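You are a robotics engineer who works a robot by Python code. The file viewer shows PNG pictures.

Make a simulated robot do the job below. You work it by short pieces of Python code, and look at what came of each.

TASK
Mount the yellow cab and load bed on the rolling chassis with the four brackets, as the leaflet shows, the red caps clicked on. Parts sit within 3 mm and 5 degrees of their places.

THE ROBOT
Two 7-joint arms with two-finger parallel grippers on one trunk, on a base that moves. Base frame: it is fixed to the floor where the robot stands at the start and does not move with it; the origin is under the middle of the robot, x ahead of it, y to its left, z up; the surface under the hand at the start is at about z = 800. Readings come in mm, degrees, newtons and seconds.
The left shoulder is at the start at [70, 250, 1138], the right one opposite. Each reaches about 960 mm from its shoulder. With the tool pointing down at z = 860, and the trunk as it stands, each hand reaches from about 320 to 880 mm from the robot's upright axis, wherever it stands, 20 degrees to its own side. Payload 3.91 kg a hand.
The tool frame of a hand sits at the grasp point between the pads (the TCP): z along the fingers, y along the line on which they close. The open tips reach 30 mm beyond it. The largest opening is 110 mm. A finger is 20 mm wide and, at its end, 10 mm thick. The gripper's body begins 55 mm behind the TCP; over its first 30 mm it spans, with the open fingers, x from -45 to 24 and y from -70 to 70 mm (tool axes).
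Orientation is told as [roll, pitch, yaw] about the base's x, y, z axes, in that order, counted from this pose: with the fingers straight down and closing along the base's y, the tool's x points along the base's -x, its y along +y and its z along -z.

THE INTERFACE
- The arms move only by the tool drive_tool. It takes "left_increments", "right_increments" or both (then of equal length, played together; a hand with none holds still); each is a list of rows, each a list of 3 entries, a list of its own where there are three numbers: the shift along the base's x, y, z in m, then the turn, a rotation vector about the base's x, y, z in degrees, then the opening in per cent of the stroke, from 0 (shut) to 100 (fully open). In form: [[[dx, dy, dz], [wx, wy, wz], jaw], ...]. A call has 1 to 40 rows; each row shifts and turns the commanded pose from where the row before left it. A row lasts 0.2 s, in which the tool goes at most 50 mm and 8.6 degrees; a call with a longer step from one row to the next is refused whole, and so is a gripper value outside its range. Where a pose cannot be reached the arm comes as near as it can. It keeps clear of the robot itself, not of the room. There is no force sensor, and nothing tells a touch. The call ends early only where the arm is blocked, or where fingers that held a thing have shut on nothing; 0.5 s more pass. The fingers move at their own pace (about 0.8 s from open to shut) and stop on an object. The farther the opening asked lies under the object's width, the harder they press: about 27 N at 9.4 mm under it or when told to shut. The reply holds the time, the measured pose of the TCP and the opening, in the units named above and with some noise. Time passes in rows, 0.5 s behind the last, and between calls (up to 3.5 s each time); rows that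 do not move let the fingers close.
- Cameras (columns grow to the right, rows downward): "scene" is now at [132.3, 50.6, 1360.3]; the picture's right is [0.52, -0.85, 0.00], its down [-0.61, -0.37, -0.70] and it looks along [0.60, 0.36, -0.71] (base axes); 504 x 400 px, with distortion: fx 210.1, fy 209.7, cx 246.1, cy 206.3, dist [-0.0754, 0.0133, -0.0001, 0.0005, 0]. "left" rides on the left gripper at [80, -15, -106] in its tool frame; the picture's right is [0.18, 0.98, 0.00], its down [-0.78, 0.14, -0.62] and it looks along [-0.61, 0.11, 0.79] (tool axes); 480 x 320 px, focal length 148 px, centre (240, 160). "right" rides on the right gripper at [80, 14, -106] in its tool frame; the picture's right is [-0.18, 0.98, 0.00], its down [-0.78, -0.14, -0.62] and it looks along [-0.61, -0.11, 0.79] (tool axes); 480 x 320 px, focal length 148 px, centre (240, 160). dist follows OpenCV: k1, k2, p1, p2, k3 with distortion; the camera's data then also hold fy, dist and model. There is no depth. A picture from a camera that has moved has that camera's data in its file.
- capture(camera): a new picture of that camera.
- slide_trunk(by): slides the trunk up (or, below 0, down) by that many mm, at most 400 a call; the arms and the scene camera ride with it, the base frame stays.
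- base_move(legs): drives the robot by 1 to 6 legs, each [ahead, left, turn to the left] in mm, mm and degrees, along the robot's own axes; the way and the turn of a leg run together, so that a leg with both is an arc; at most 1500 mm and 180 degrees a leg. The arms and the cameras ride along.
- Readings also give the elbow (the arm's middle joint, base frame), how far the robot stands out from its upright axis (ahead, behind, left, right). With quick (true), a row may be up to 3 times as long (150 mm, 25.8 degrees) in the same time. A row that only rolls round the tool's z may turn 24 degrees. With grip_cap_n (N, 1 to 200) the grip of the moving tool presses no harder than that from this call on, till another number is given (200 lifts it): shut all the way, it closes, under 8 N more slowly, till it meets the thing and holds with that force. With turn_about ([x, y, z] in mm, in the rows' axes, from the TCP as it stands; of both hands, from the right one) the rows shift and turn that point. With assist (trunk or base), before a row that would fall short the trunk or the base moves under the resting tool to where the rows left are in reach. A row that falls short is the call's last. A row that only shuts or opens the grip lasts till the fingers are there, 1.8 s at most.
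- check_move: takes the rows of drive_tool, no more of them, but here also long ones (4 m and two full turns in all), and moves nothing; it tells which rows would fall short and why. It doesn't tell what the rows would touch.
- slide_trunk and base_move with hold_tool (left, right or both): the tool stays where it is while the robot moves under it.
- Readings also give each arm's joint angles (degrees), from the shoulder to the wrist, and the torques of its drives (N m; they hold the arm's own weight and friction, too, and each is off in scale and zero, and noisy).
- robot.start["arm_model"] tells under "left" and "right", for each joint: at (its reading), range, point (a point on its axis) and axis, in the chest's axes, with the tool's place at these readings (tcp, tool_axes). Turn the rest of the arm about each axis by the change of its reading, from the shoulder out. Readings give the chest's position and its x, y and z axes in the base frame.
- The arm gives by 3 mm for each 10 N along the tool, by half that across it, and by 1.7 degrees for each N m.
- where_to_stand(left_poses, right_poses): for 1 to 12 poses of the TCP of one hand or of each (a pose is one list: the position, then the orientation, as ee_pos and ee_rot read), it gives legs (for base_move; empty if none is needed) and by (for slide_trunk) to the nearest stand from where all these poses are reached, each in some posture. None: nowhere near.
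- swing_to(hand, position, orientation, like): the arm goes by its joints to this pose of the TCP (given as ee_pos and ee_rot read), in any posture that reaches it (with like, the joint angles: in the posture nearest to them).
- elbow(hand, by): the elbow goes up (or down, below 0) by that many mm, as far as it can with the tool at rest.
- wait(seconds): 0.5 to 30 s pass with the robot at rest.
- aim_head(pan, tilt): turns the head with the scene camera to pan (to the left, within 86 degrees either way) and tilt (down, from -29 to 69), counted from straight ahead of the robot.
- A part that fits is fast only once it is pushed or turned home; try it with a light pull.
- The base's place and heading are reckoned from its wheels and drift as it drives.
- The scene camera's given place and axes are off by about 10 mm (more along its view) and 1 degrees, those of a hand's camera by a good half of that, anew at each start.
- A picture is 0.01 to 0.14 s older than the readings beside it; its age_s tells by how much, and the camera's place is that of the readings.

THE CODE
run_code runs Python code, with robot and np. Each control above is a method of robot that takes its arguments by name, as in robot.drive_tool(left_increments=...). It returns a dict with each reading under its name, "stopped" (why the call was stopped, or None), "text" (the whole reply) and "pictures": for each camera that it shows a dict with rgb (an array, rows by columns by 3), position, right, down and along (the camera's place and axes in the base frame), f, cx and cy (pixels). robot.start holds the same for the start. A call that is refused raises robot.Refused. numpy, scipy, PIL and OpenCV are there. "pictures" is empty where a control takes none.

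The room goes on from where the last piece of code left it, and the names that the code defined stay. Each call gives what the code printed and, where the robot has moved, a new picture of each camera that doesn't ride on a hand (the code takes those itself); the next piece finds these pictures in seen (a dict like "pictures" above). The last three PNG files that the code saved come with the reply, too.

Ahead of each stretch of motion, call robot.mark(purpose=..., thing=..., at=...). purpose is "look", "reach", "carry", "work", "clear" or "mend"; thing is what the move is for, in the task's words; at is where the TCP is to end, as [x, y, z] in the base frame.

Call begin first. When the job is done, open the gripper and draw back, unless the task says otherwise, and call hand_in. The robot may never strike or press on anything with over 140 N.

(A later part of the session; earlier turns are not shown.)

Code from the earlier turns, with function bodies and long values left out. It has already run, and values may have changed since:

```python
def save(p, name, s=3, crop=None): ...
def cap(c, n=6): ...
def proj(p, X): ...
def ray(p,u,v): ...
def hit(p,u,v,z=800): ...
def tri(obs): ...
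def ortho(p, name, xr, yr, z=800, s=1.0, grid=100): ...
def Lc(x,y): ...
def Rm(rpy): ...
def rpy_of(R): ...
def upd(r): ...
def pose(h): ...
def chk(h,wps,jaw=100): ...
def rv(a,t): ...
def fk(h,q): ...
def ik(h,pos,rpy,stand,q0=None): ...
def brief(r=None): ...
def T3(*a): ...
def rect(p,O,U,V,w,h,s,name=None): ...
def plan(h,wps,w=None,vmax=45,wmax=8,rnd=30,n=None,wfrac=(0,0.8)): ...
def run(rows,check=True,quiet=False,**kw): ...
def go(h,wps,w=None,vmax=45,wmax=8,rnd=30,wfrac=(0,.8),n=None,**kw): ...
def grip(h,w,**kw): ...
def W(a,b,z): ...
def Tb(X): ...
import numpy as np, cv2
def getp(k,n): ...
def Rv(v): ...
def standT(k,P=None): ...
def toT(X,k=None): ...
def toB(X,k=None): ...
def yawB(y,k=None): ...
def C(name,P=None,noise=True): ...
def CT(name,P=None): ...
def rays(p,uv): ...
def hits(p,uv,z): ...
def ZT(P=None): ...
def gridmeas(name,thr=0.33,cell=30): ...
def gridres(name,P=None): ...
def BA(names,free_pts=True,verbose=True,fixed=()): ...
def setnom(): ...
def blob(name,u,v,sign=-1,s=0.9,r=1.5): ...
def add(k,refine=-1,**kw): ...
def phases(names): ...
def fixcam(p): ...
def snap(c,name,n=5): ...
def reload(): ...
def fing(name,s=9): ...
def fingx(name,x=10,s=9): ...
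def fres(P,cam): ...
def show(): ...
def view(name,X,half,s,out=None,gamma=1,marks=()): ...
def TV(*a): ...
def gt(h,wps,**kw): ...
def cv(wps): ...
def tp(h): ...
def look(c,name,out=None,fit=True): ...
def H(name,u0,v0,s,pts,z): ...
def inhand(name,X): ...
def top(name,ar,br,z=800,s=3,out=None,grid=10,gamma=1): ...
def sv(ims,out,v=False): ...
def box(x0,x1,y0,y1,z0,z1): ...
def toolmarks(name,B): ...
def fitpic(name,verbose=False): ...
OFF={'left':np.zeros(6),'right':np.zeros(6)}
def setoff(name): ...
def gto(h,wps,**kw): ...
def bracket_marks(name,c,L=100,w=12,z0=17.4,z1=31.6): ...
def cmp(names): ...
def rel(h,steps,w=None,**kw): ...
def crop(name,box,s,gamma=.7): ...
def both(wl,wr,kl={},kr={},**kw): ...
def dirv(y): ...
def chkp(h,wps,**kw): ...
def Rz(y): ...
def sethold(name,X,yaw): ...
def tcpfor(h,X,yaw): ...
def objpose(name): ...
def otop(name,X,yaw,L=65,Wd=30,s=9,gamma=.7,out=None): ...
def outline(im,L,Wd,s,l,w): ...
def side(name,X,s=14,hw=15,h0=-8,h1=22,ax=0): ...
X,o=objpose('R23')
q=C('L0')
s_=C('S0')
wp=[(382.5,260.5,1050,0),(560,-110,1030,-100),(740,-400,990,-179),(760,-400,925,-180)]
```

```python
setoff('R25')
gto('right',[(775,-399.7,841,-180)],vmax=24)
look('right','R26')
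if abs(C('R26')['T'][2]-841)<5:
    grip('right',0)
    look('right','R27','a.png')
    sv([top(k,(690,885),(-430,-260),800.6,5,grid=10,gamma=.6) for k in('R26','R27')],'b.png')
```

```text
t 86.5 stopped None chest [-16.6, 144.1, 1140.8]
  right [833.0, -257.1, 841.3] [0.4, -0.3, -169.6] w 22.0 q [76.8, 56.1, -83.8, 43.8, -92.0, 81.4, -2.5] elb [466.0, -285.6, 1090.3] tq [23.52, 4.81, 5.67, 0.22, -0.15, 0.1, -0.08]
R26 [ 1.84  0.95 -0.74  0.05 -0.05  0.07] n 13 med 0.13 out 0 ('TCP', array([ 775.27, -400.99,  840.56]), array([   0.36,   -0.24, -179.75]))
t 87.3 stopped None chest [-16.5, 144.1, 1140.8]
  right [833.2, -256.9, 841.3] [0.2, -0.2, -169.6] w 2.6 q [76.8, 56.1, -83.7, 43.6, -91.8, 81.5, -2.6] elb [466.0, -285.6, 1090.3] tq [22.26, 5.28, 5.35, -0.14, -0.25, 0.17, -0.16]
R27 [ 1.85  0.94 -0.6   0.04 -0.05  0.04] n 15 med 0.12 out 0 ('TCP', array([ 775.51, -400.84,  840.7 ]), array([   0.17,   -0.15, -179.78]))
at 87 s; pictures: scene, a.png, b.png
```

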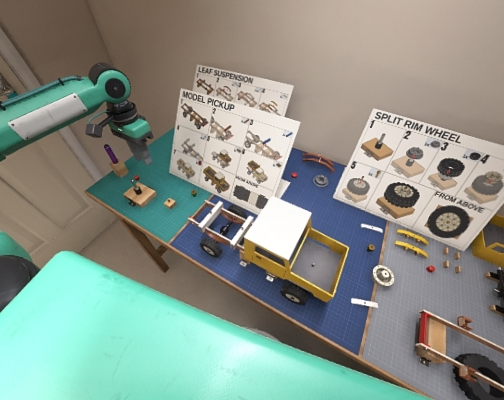

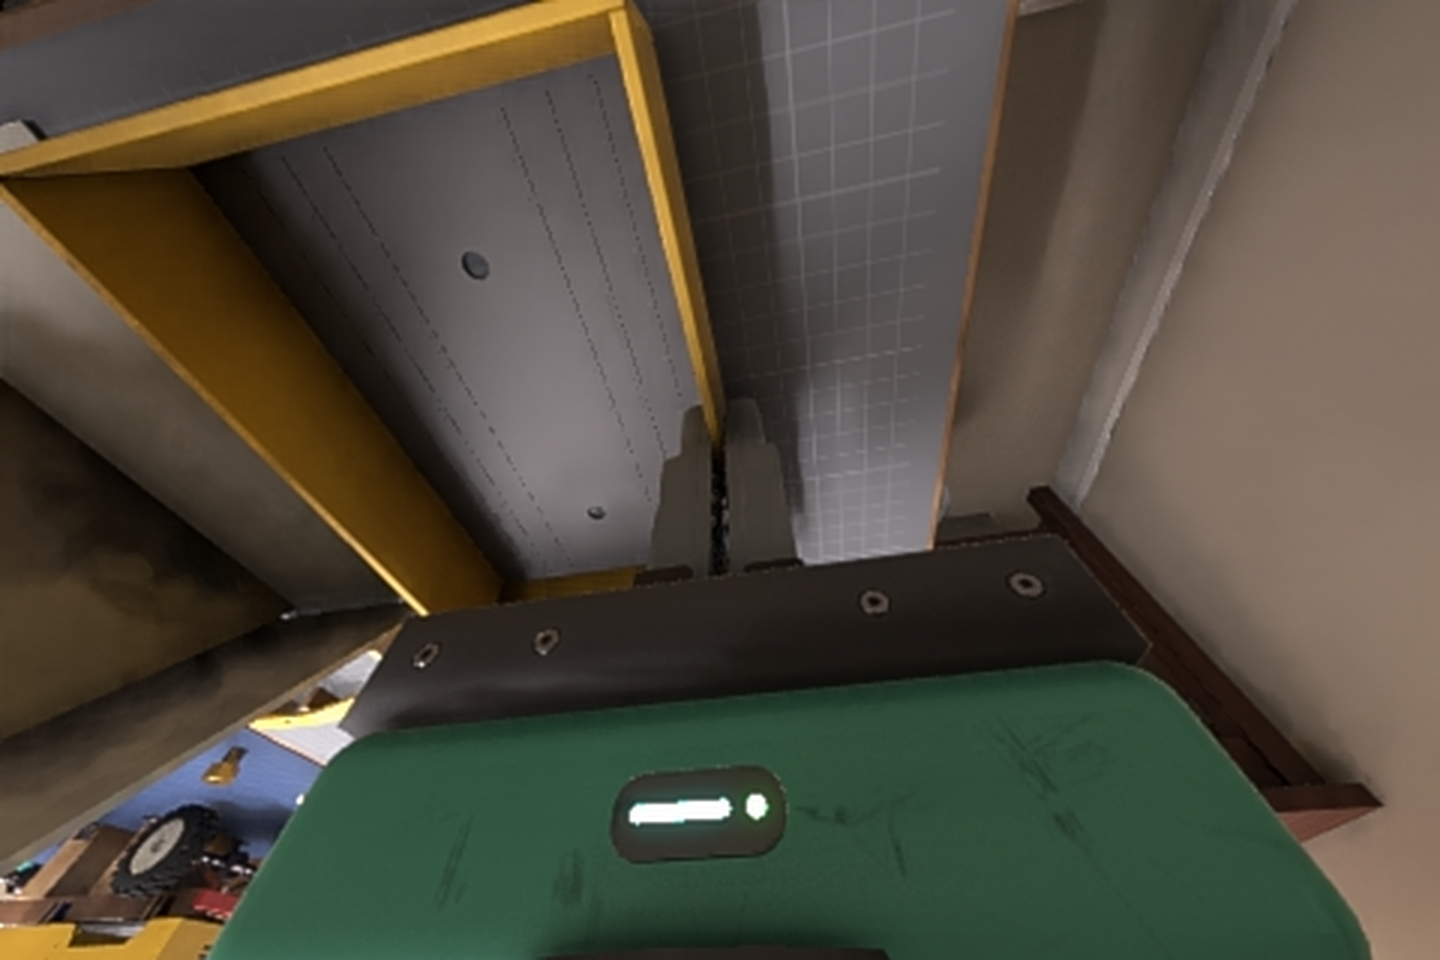

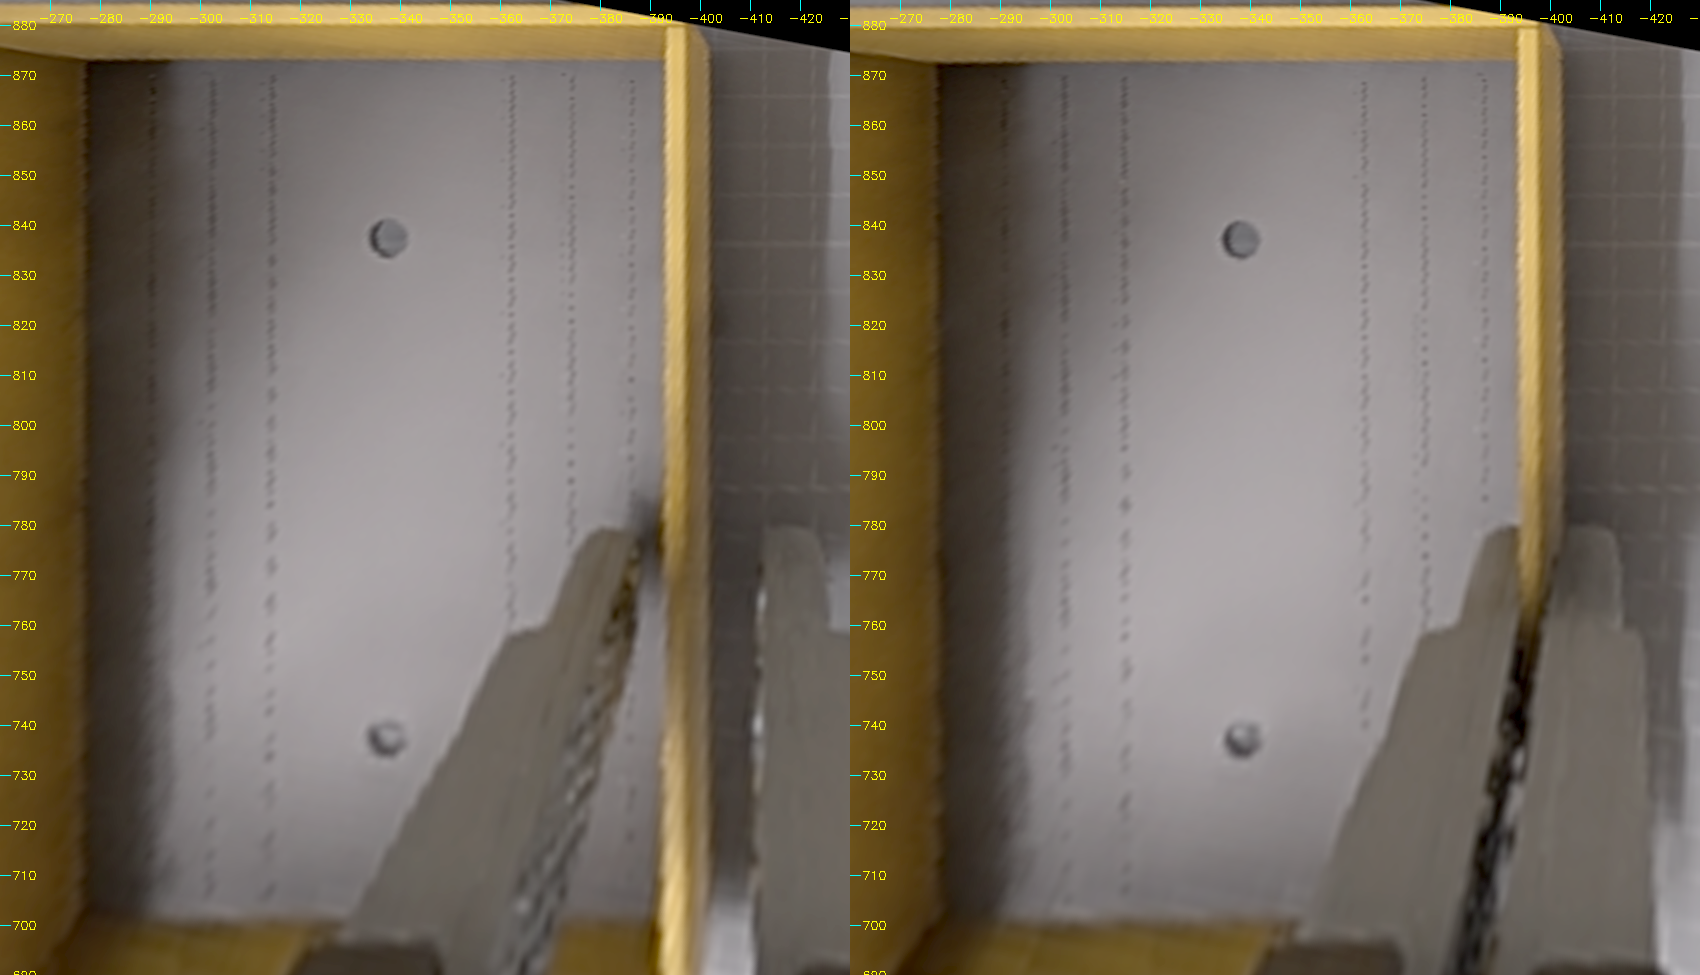

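```python
sethold('R27',[787.2,-338.3,797.6],0.25); setoff('R27')
f=lambda a,b,z,y: tcpfor('right',[a,b,z],y)
print(f(381.8,401.8,884.5,90))
robot.mark(purpose='carry',thing='load bed',at=list(toB(f(381.8,401.8,884.5,90)[:3])))
wp=[f(785,-340,905,0.25),f(600,-335,975,3),f(470,-50,1008,55),f(390,300,1008,90),f(381.8,428,1008,90),f(381.8,420,950,90)]
rows=plan('right',cv(wp+[f(381.8,402,905,90),f(381.8,402,882,90)]),rnd=35); print(len(rows),robot.check_move(right_increments=rows)['text'])
r=gto('right',wp,rnd=30)
look('right','R28','a.png'); look('scene','S18'); look('left','L23','c.png'); X,o=objpose('R28'); print(X,o)
sv([crop(k,(0,0,250,210),4,.8) for k in('R27','R28')],'b.png')
```

```text
(np.float64(444.2865309113502), np.float64(389.8400585234173), np.float64(927.5979912373542), [np.float64(0.16911846167004402), np.float64(-0.14573513394758114), np.float64(-90.02986068353393)])
29 every row is in reach
t 93.6 stopped None chest [-16.5, 147.2, 1137.0]
  right [362.5, 482.9, 995.0] [0.1, -0.1, -79.9] w 2.6 q [94.4, -6.1, -87.3, 85.8, -86.1, 92.7, 12.3] elb [484.1, 128.6, 1165.6] tq [25.45, 1.75, 9.81, -0.6, -0.07, 0.01, -0.07]
R28 [ 0.88 -0.13 -0.68  0.07 -0.04  0.05] n 55 med 0.12 out 0 ('TCP', array([442.38, 409.85, 994.32]), array([  0.15,  -0.04, -90.07]))
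S18 [ 0.04 -0.15 -0.07  0.04 -0.03  0.01] n 132 med 0.18 out 0 
L23 [-1.01  0.16  1.16 -0.07  0.01 -0.02] n 173 med 0.15 out 0 ('TCP', array([396.93, 700.52, 986.06]), array([-0.37,  0.33, -0.24]))
[379.89 421.93 951.26] [ 0.02 -0.1  89.96]
at 94 s; pictures: scene, a.png, c.png, b.png
```

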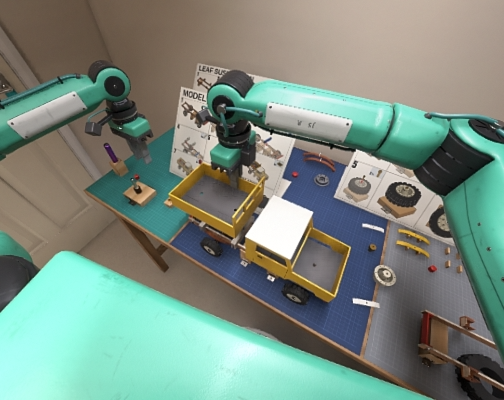

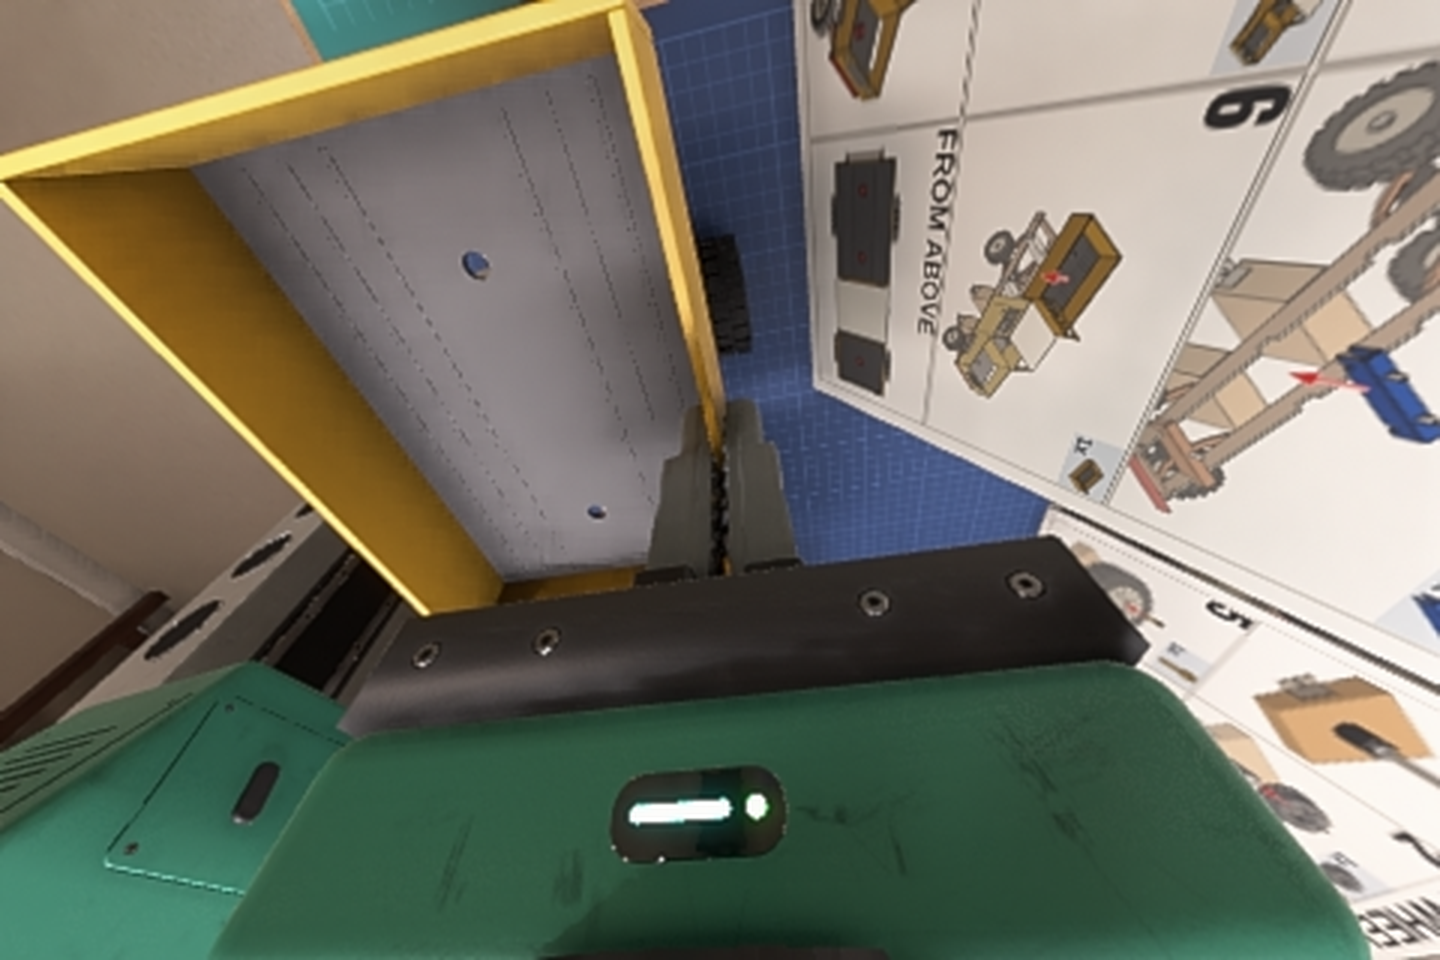

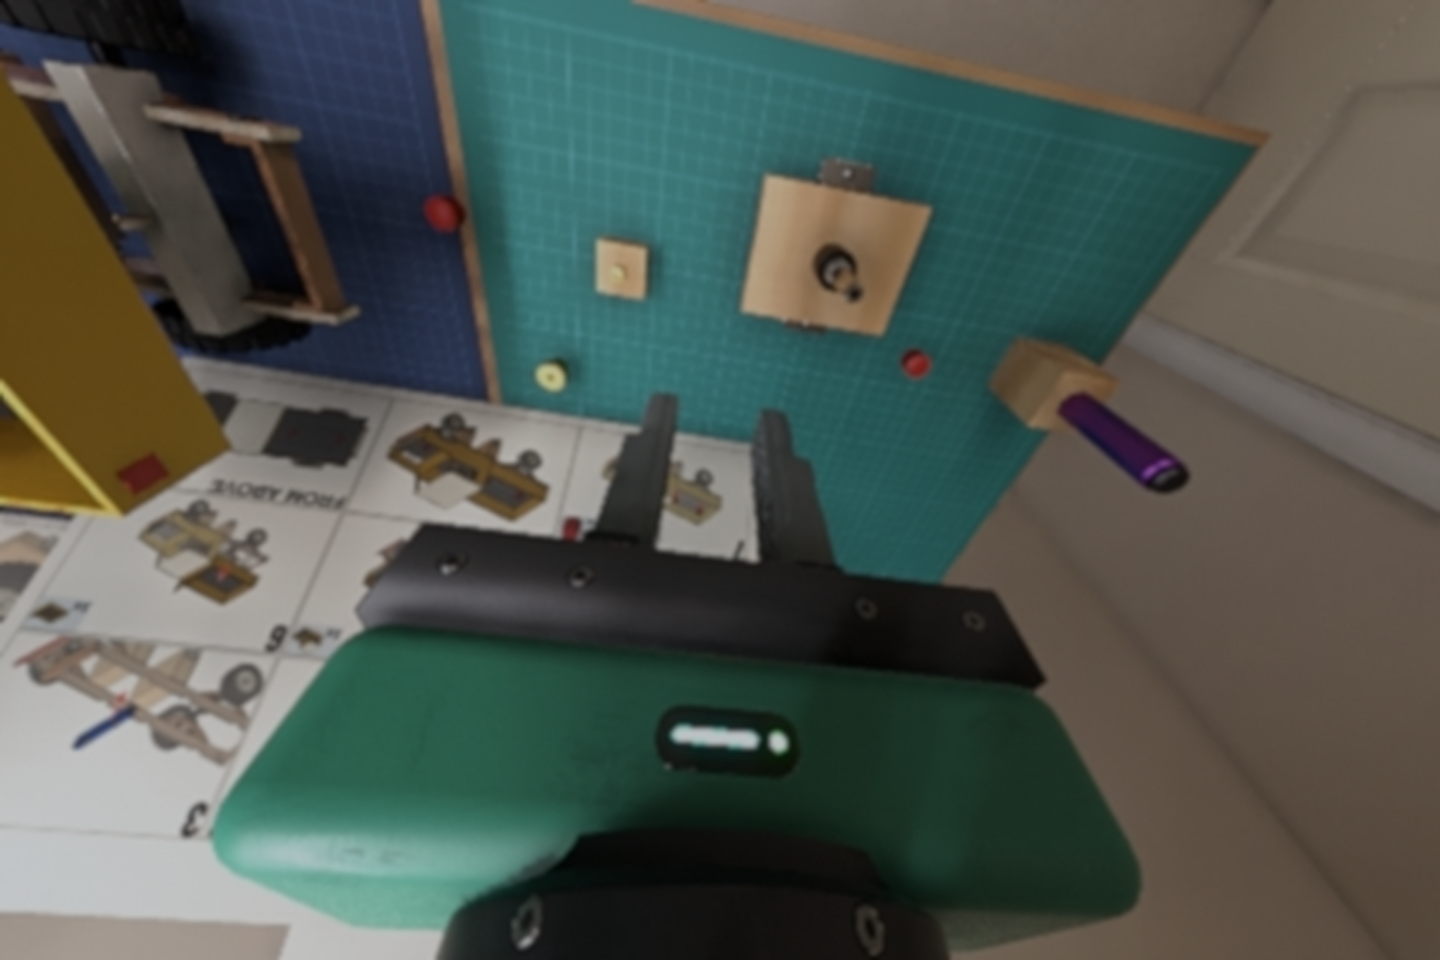

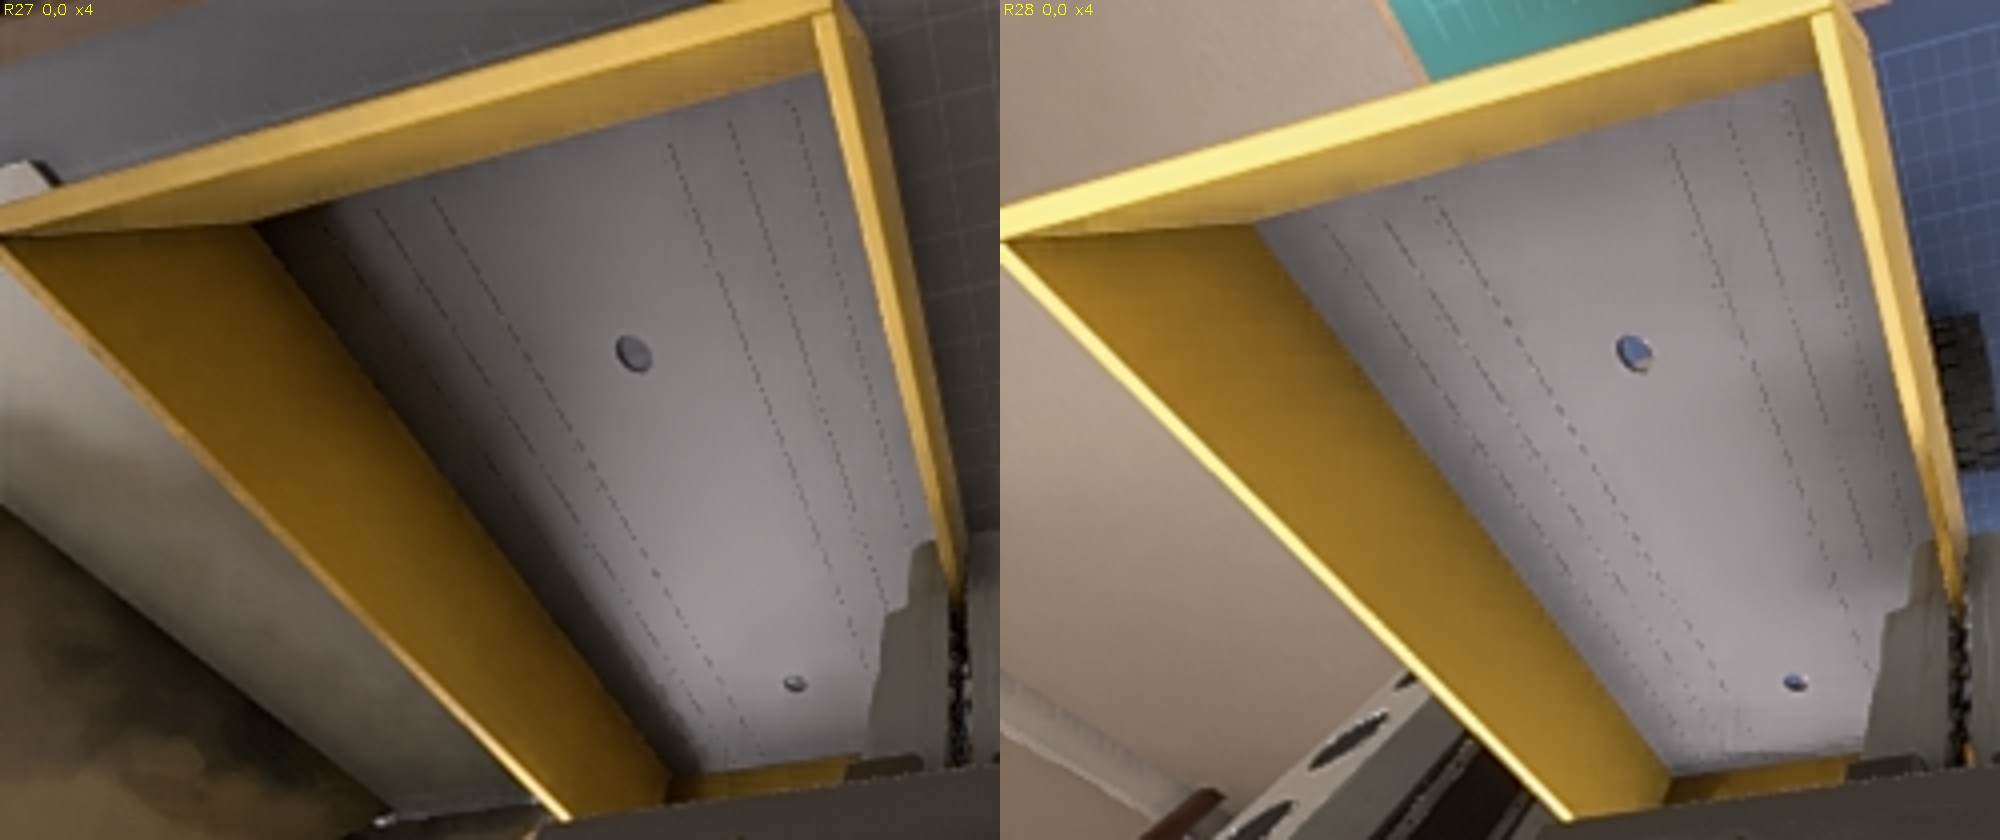

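```python
setoff('R28')
gto('right',[f(381.8,410,914,90),f(381.8,402.8,904,90)],vmax=14,rnd=8)
look('right','R29'); look('scene','S19'); X,o=objpose('R29'); print(X,o)
def holes(im,L,Wd,s):
    for x in(-50,50): cv2.circle(im,(int(Wd*s),int((L-x)*s)),int(3.8*s),(0,255,0),1)
    return im
sv([holes(otop(k,X+[0,0,3],o[2]),65,30,9) for k in('R29','S19')],'b.png')
view('S19',[382,380,930],55,10,'c.png',.8);
```

```text
t 96.0 stopped None chest [-16.4, 147.1, 1137.0]
  right [368.1, 464.6, 946.6] [0.1, -0.1, -79.9] w 2.6 q [90.8, -3.4, -90.8, 89.4, -89.4, 89.3, 13.1] elb [492.9, 110.3, 1143.8] tq [25.8, 1.02, 10.27, -0.2, -0.01, 0.12, -0.05]
R29 [ 0.41  0.89 -0.55  0.07 -0.03  0.04] n 45 med 0.10 out 0 ('TCP', array([444.36, 391.94, 946.05]), array([  0.14,  -0.03, -90.08]))
S19 [ 0.05 -0.07 -0.15  0.02 -0.03  0.  ] n 123 med 0.19 out 0 
[381.86 404.04 903.01] [ 0.03 -0.11 89.95]
at 96 s; pictures: scene, b.png, c.png
```

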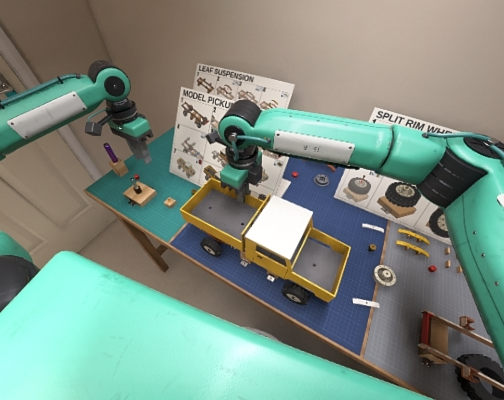

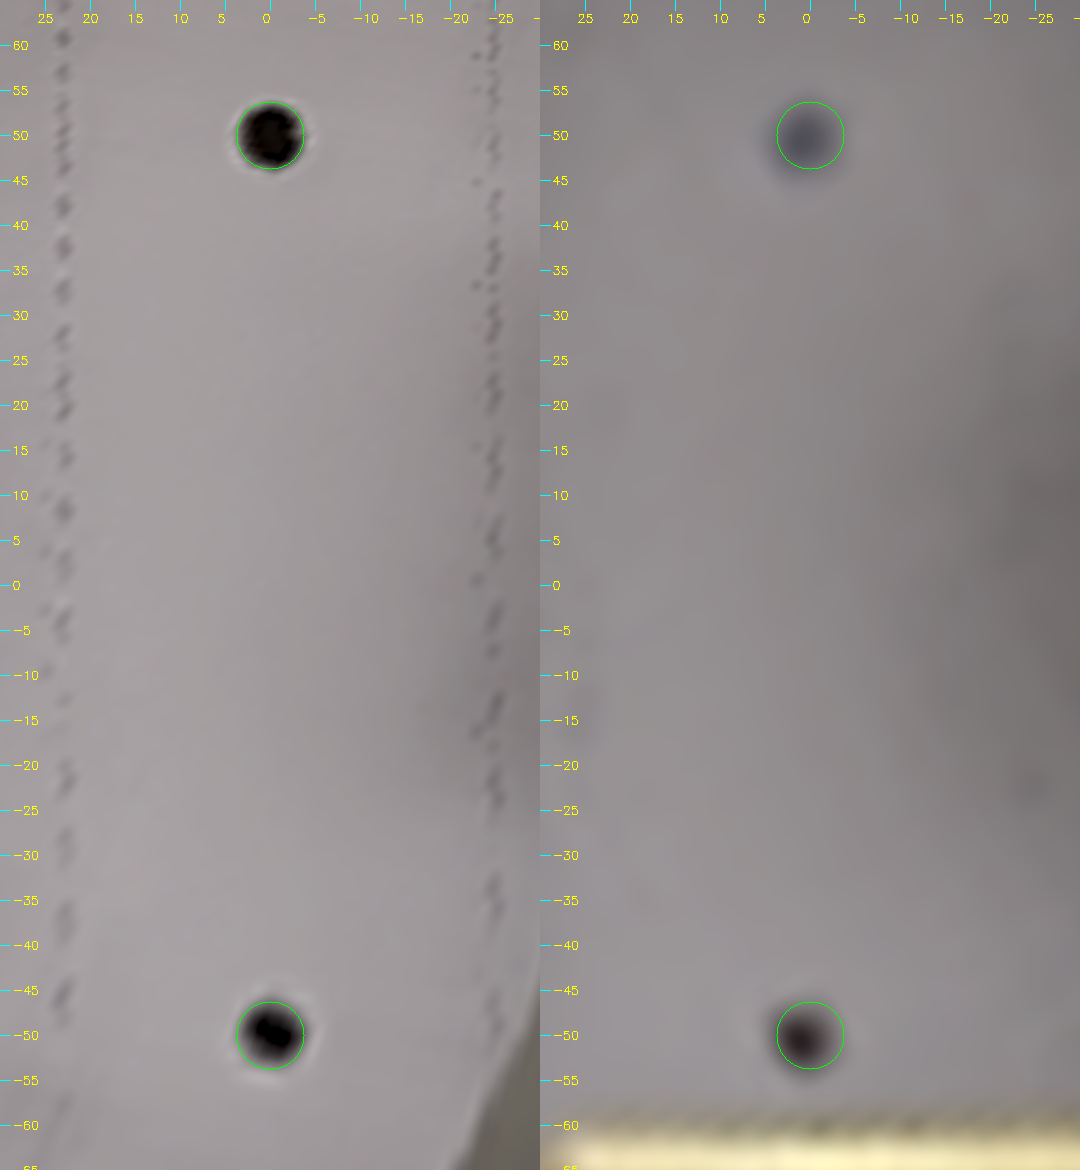

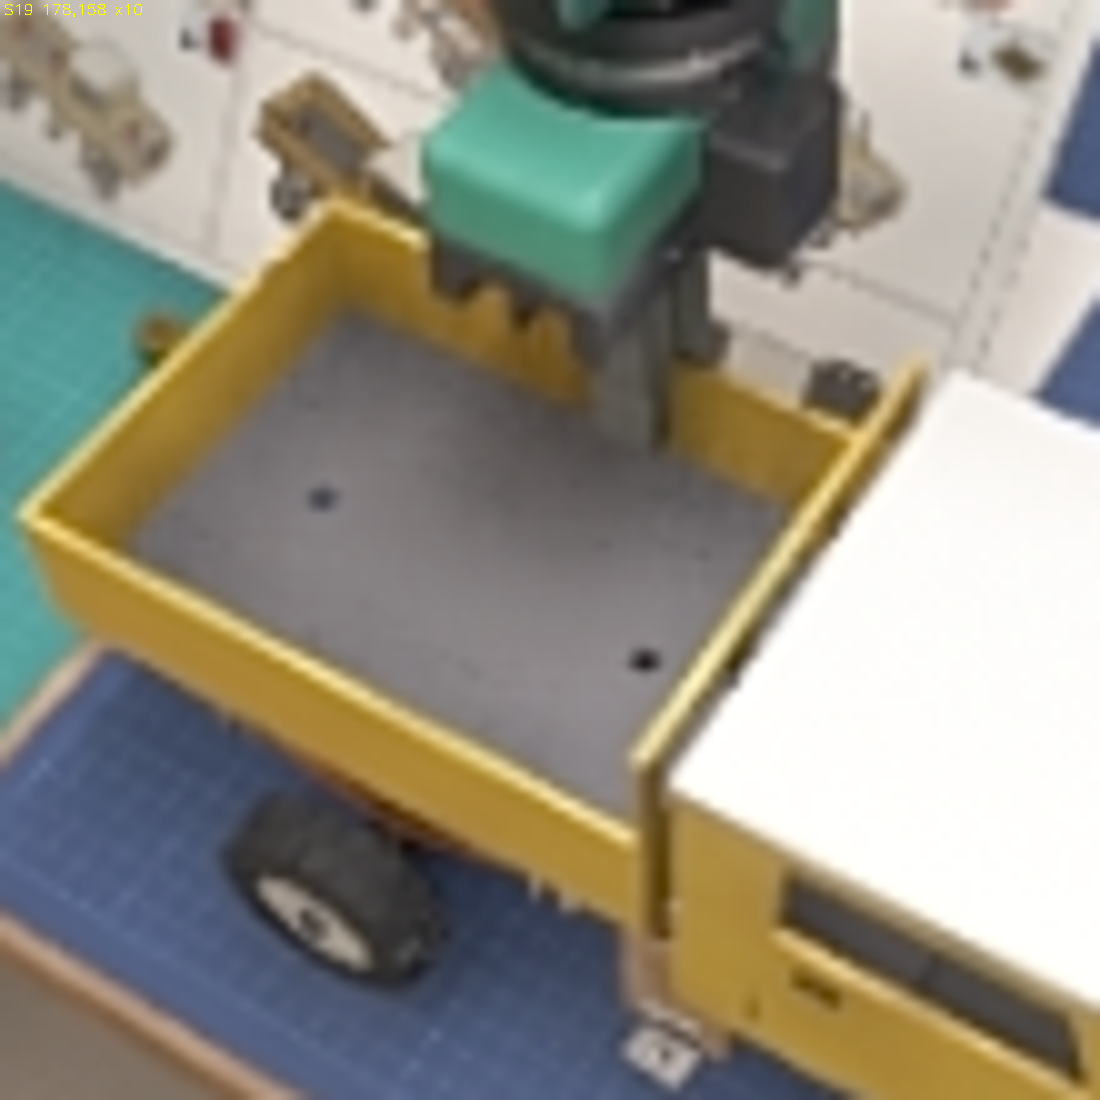

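```python
import inspect
robot.mark(purpose='carry',thing='load bed',at=list(toB([444.4,389.8,927.5])))
rel('right',[(0.1,-1.0,-1.5),(0.1,-1.0,-1.5)])
look('right','R30','r30.png'); print(objpose('R30'), tp('right')); brief()
look('scene','S20')
sv([view('S20',[382,402,900],70,6)],'s20.png')
```

```text
t 96.7 stopped None chest [-16.3, 147.0, 1137.0]
  right [368.2, 462.1, 943.1] [0.2, -0.1, -79.9] w 2.6 q [90.6, -3.1, -91.0, 89.9, -89.7, 89.1, 13.3] elb [491.6, 110.9, 1143.2] tq [25.0, 0.7, 9.86, -0.04, -0.08, -0.02, -0.05]
R30 [ 0.67  0.48 -0.58  0.07 -0.    0.04] n 48 med 0.12 out 0 ('TCP', array([444.2 , 389.01, 942.52]), array([  0.21,  -0.03, -90.08]))
(array([381.76, 401.11, 899.39]), array([-0.04, -0.11, 89.95])) [443.46 388.65 943.1    0.2   -0.1  -90.12]
t 96.7 stopped None base [-19.1, 141.0, 20.7] chest [-16.3, 147.0, 1137.0]
left [268.3, 760.5, 985.0] [-0.3, 0.3, 10.0] w 28.1 q [82.7, 80.9, -75.6, 110.7, 91.6, -97.3, 19.3] elb [-101.7, 795.5, 1131.7] tq [12.2, 2.11, 10.19, 0.75, 0.13, -0.13, 0.07]
right [368.2, 462.1, 943.1] [0.2, -0.1, -79.9] w 2.6 q [90.6, -3.1, -91.0, 89.9, -89.7, 89.1, 13.3] elb [491.6, 110.9, 1143.2] tq [25.0, 0.7, 9.86, -0.04, -0.08, -0.02, -0.05]
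S20 [ 0.04 -0.05 -0.15  0.02 -0.02  0.01] n 126 med 0.18 out 0
at 97 s; pictures: scene, r30.png, s20.png
```

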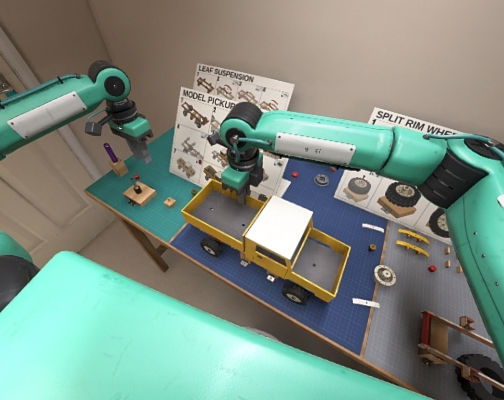

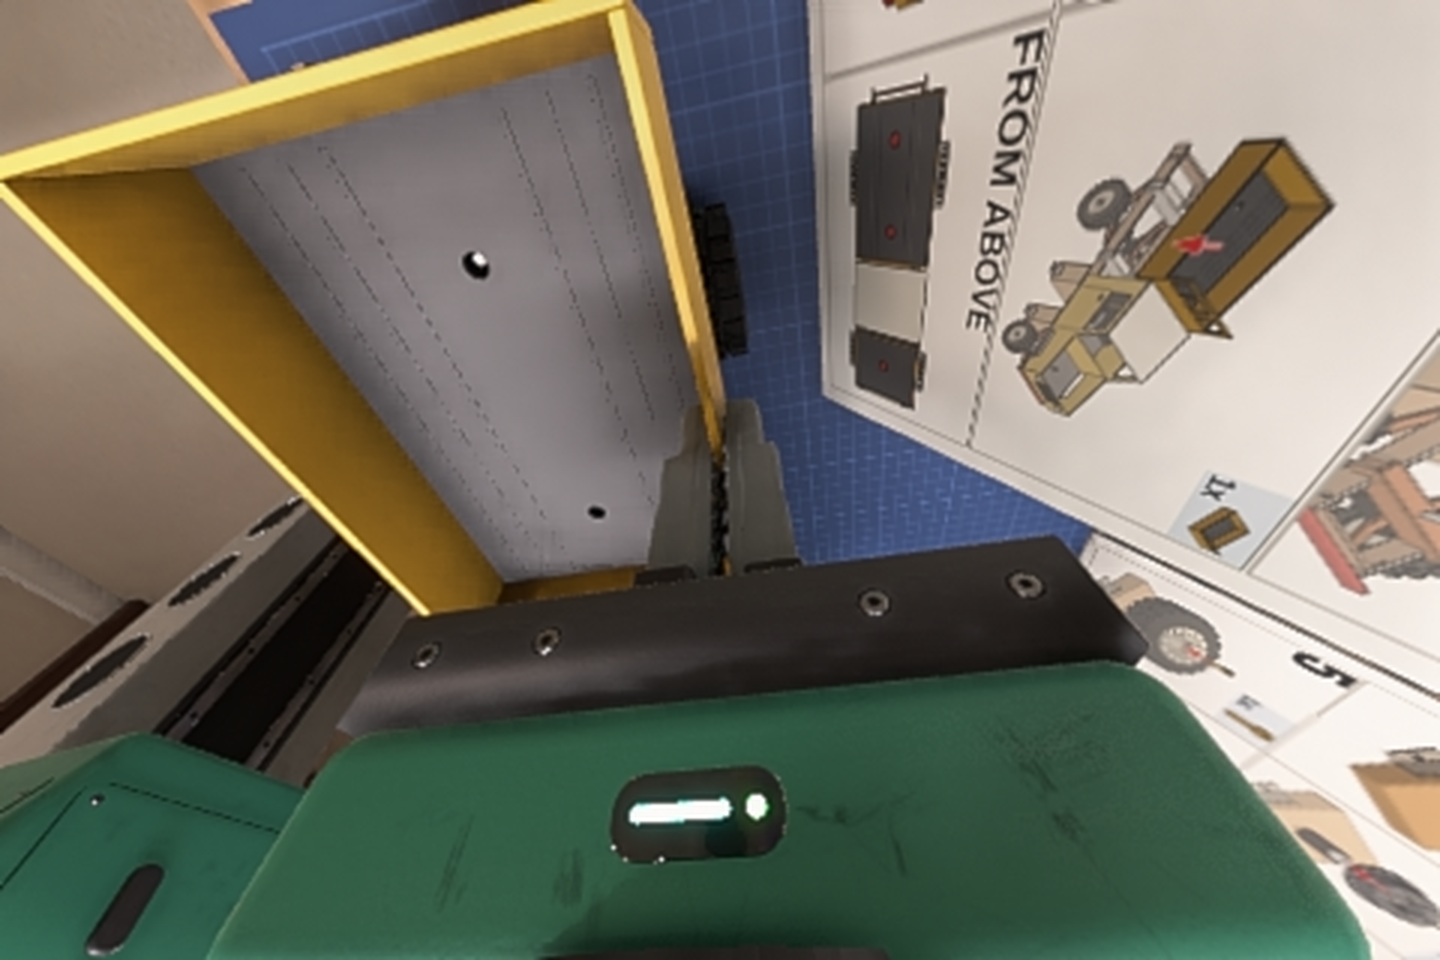

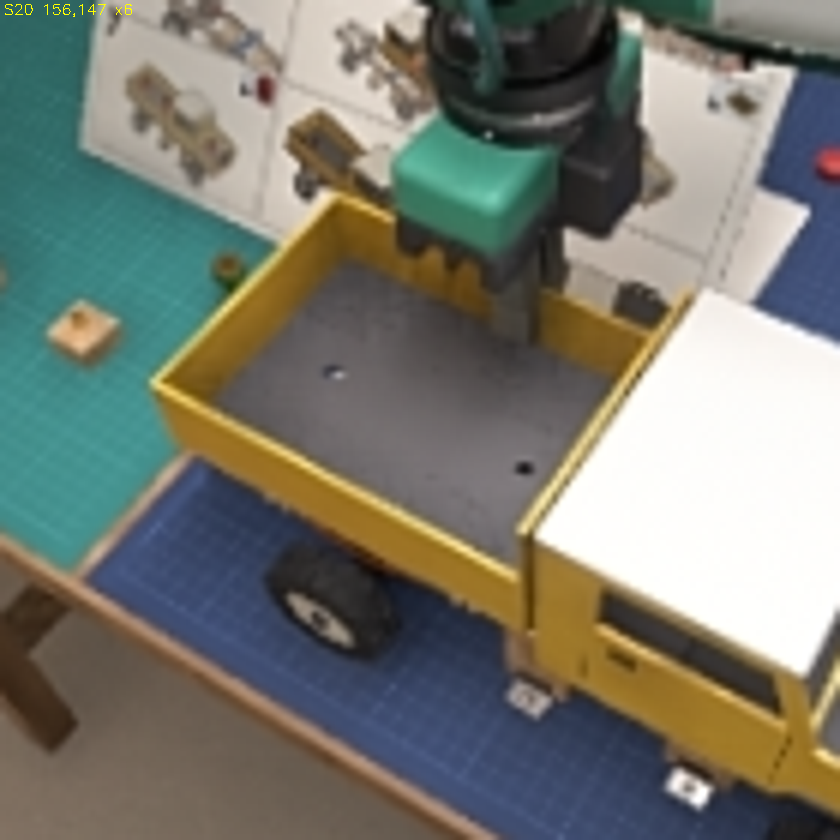

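```python
def circ(c,r,z,n=40): 
    t=np.linspace(0,2*np.pi,n); return np.c_[c[0]+r*np.cos(t),c[1]+r*np.sin(t),np.full(n,z)]
X,_=objpose('R30')
ims=[]
for b in (451.8,351.7):
    hb=X[1]+(50 if b>400 else -50)
    ims.append(view('R30',[381.8,b,900],12,20,gamma=.5,marks=[circ((X[0],hb),3.75,X[2]+3),[[381.8,b,897.5]]]))
    ims.append(view('S20',[381.8,b,900],12,20,gamma=.5,marks=[circ((X[0],hb),3.75,X[2]+3),[[381.8,b,897.5]]]))
sv(ims,'x.png')
```

```text
at 97 s; pictures: x.png
```

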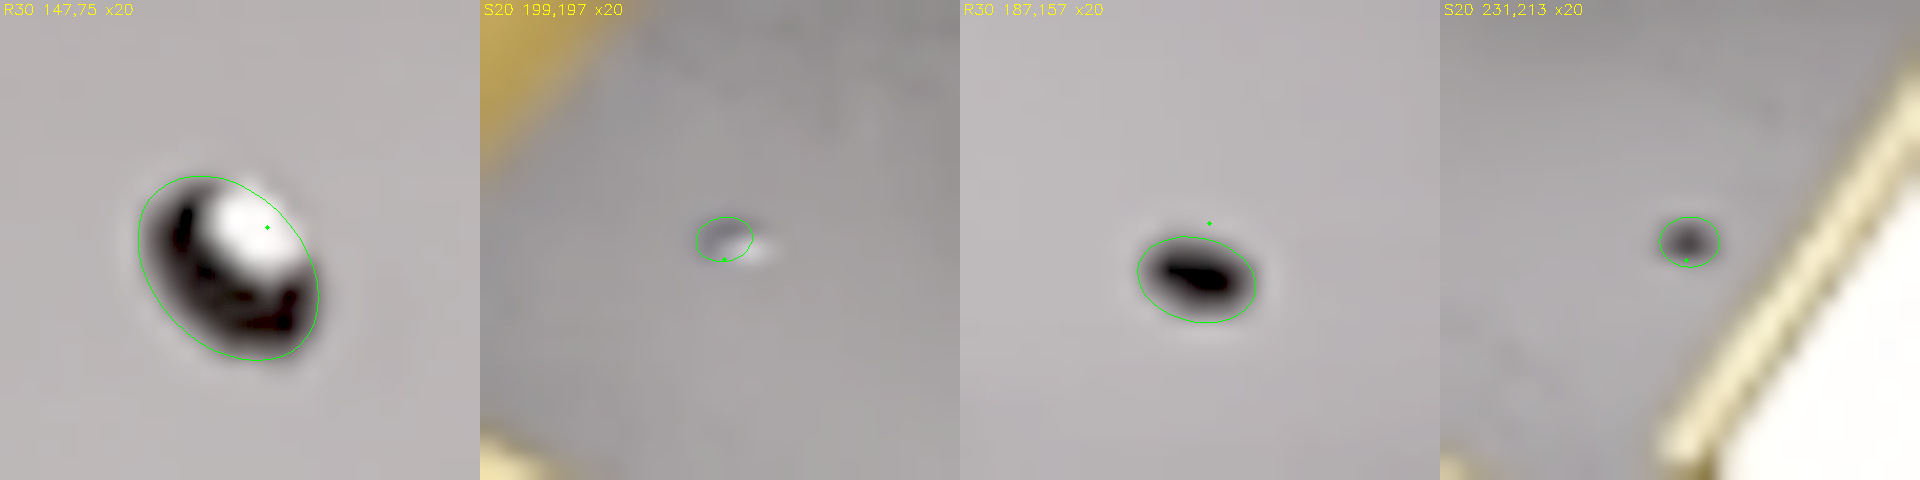

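```python
rel('right',[(0,0.4,-1.5),(0,0.1,-2),(0,0,-2.5),(0,0,-2.5)])
look('right','R31'); print(objpose('R31'), tp('right'))
look('scene','S21')
X,_=objpose('R31')
ims=[]
for b in (451.8,351.7):
    hb=X[1]+(50 if b>400 else -50)
    ims.append(view('R31',[381.8,b,895],12,20,gamma=.5,marks=[circ((X[0],hb),3.75,X[2]+3),[[381.8,b,897.5]]]))
    ims.append(view('S21',[381.8,b,895],12,20,gamma=.5,marks=[circ((X[0],hb),3.75,X[2]+3),[[381.8,b,897.5]]]))
sv(ims,'x.png')
```

```text
t 98.0 stopped None chest [-16.4, 147.0, 1137.0]
  right [367.5, 464.3, 934.3] [0.1, -0.1, -79.9] w 2.6 q [90.0, -3.2, -91.6, 89.6, -90.3, 88.5, 13.2] elb [493.2, 112.8, 1134.5] tq [24.98, 0.57, 9.62, 0.26, -0.18, -0.05, -0.03]
R31 [ 1.3  -0.1   0.12 -0.02 -0.09  0.04] n 44 med 0.10 out 0 ('TCP', array([444.42, 390.62, 934.42]), array([  0.19,  -0.13, -90.08]))
(array([381.96, 402.64, 891.3 ]), array([-0.02, -0.01, 89.95])) [443.16 390.94 934.3    0.1   -0.1  -90.12]
S21 [ 0.09 -0.02 -0.1   0.02 -0.02  0.  ] n 123 med 0.20 out 0
at 98 s; pictures: scene, x.png
```

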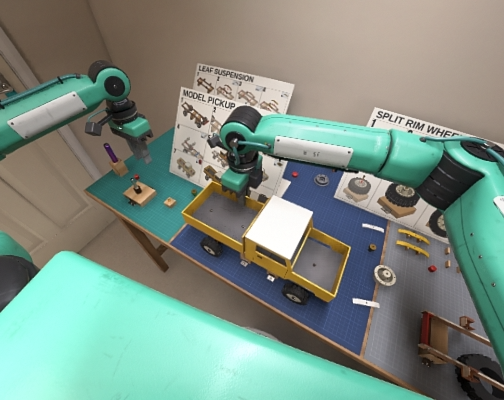

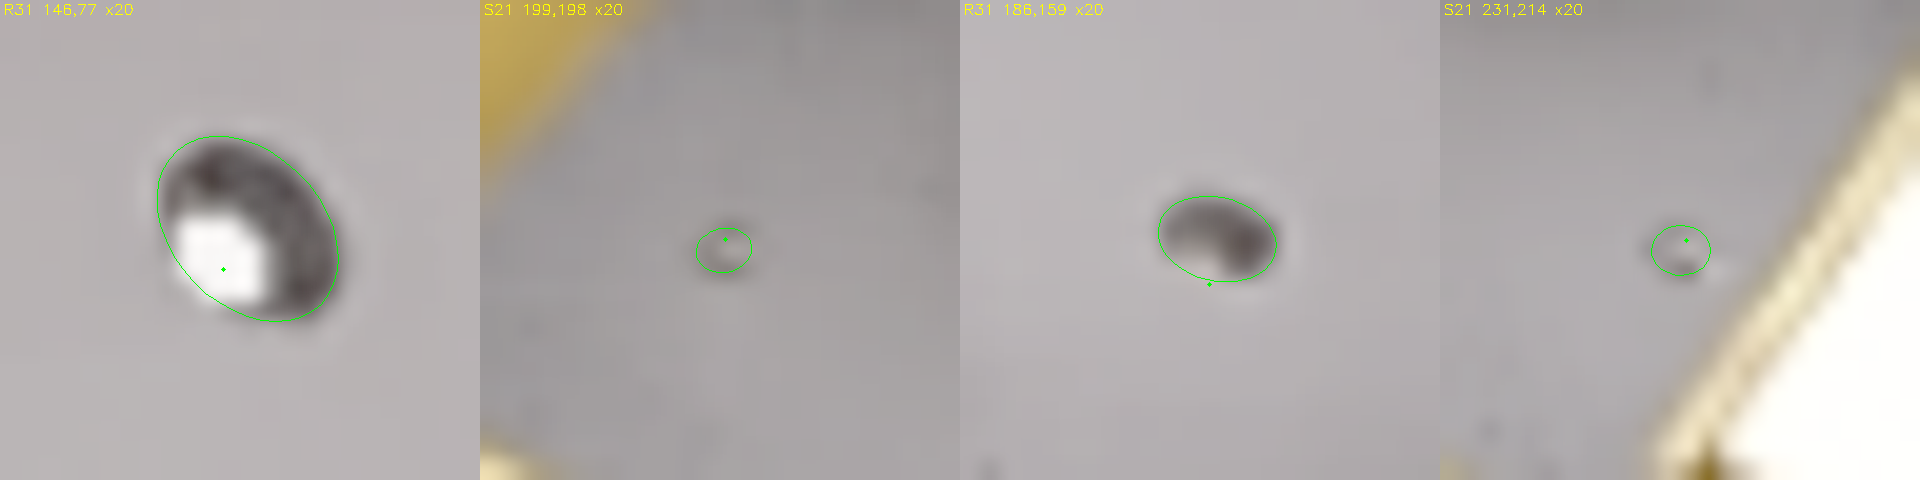

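```python
rel('right',[(0,-0.2,-3),(0,0,-3),(0,0,-2)])
look('right','R32','r32.png'); print(objpose('R32'), tp('right'))
look('scene','S22')
X,_=objpose('R32')
ims=[]
for b in (451.8,351.7):
    hb=X[1]+(50 if b>400 else -50)
    ims.append(view('R32',[381.8,b,892],12,20,gamma=.5,marks=[circ((X[0],hb),3.75,X[2]+3),[[381.8,b,897.5]]]))
    ims.append(view('S22',[381.8,b,892],12,20,gamma=.5,marks=[circ((X[0],hb),3.75,X[2]+3),[[381.8,b,897.5]]]))
sv(ims,'x.png')
```

```text
t 98.7 stopped None chest [-16.5, 146.8, 1137.1]
  right [369.0, 463.3, 928.2] [-0.1, -0.2, -79.8] w 2.6 q [89.4, -3.2, -92.0, 89.5, -90.6, 88.1, 13.1] elb [490.0, 110.5, 1131.2] tq [23.01, -0.45, 7.61, -0.29, -0.2, -0.14, -0.09]
R32 [-0.06  0.58 -0.29  0.04 -0.01 -0.03] n 38 med 0.08 out 0 ('TCP', array([444.5 , 390.27, 927.91]), array([ -0.08,  -0.16, -90.05]))
(array([381.83, 402.24, 885.08]), array([ 0.25,  0.02, 89.98])) [444.46 389.69 928.2   -0.1   -0.2  -90.02]
S22 [ 0.02 -0.06 -0.16  0.03 -0.03  0.01] n 122 med 0.19 out 0
at 99 s; pictures: scene, r32.png, x.png
```

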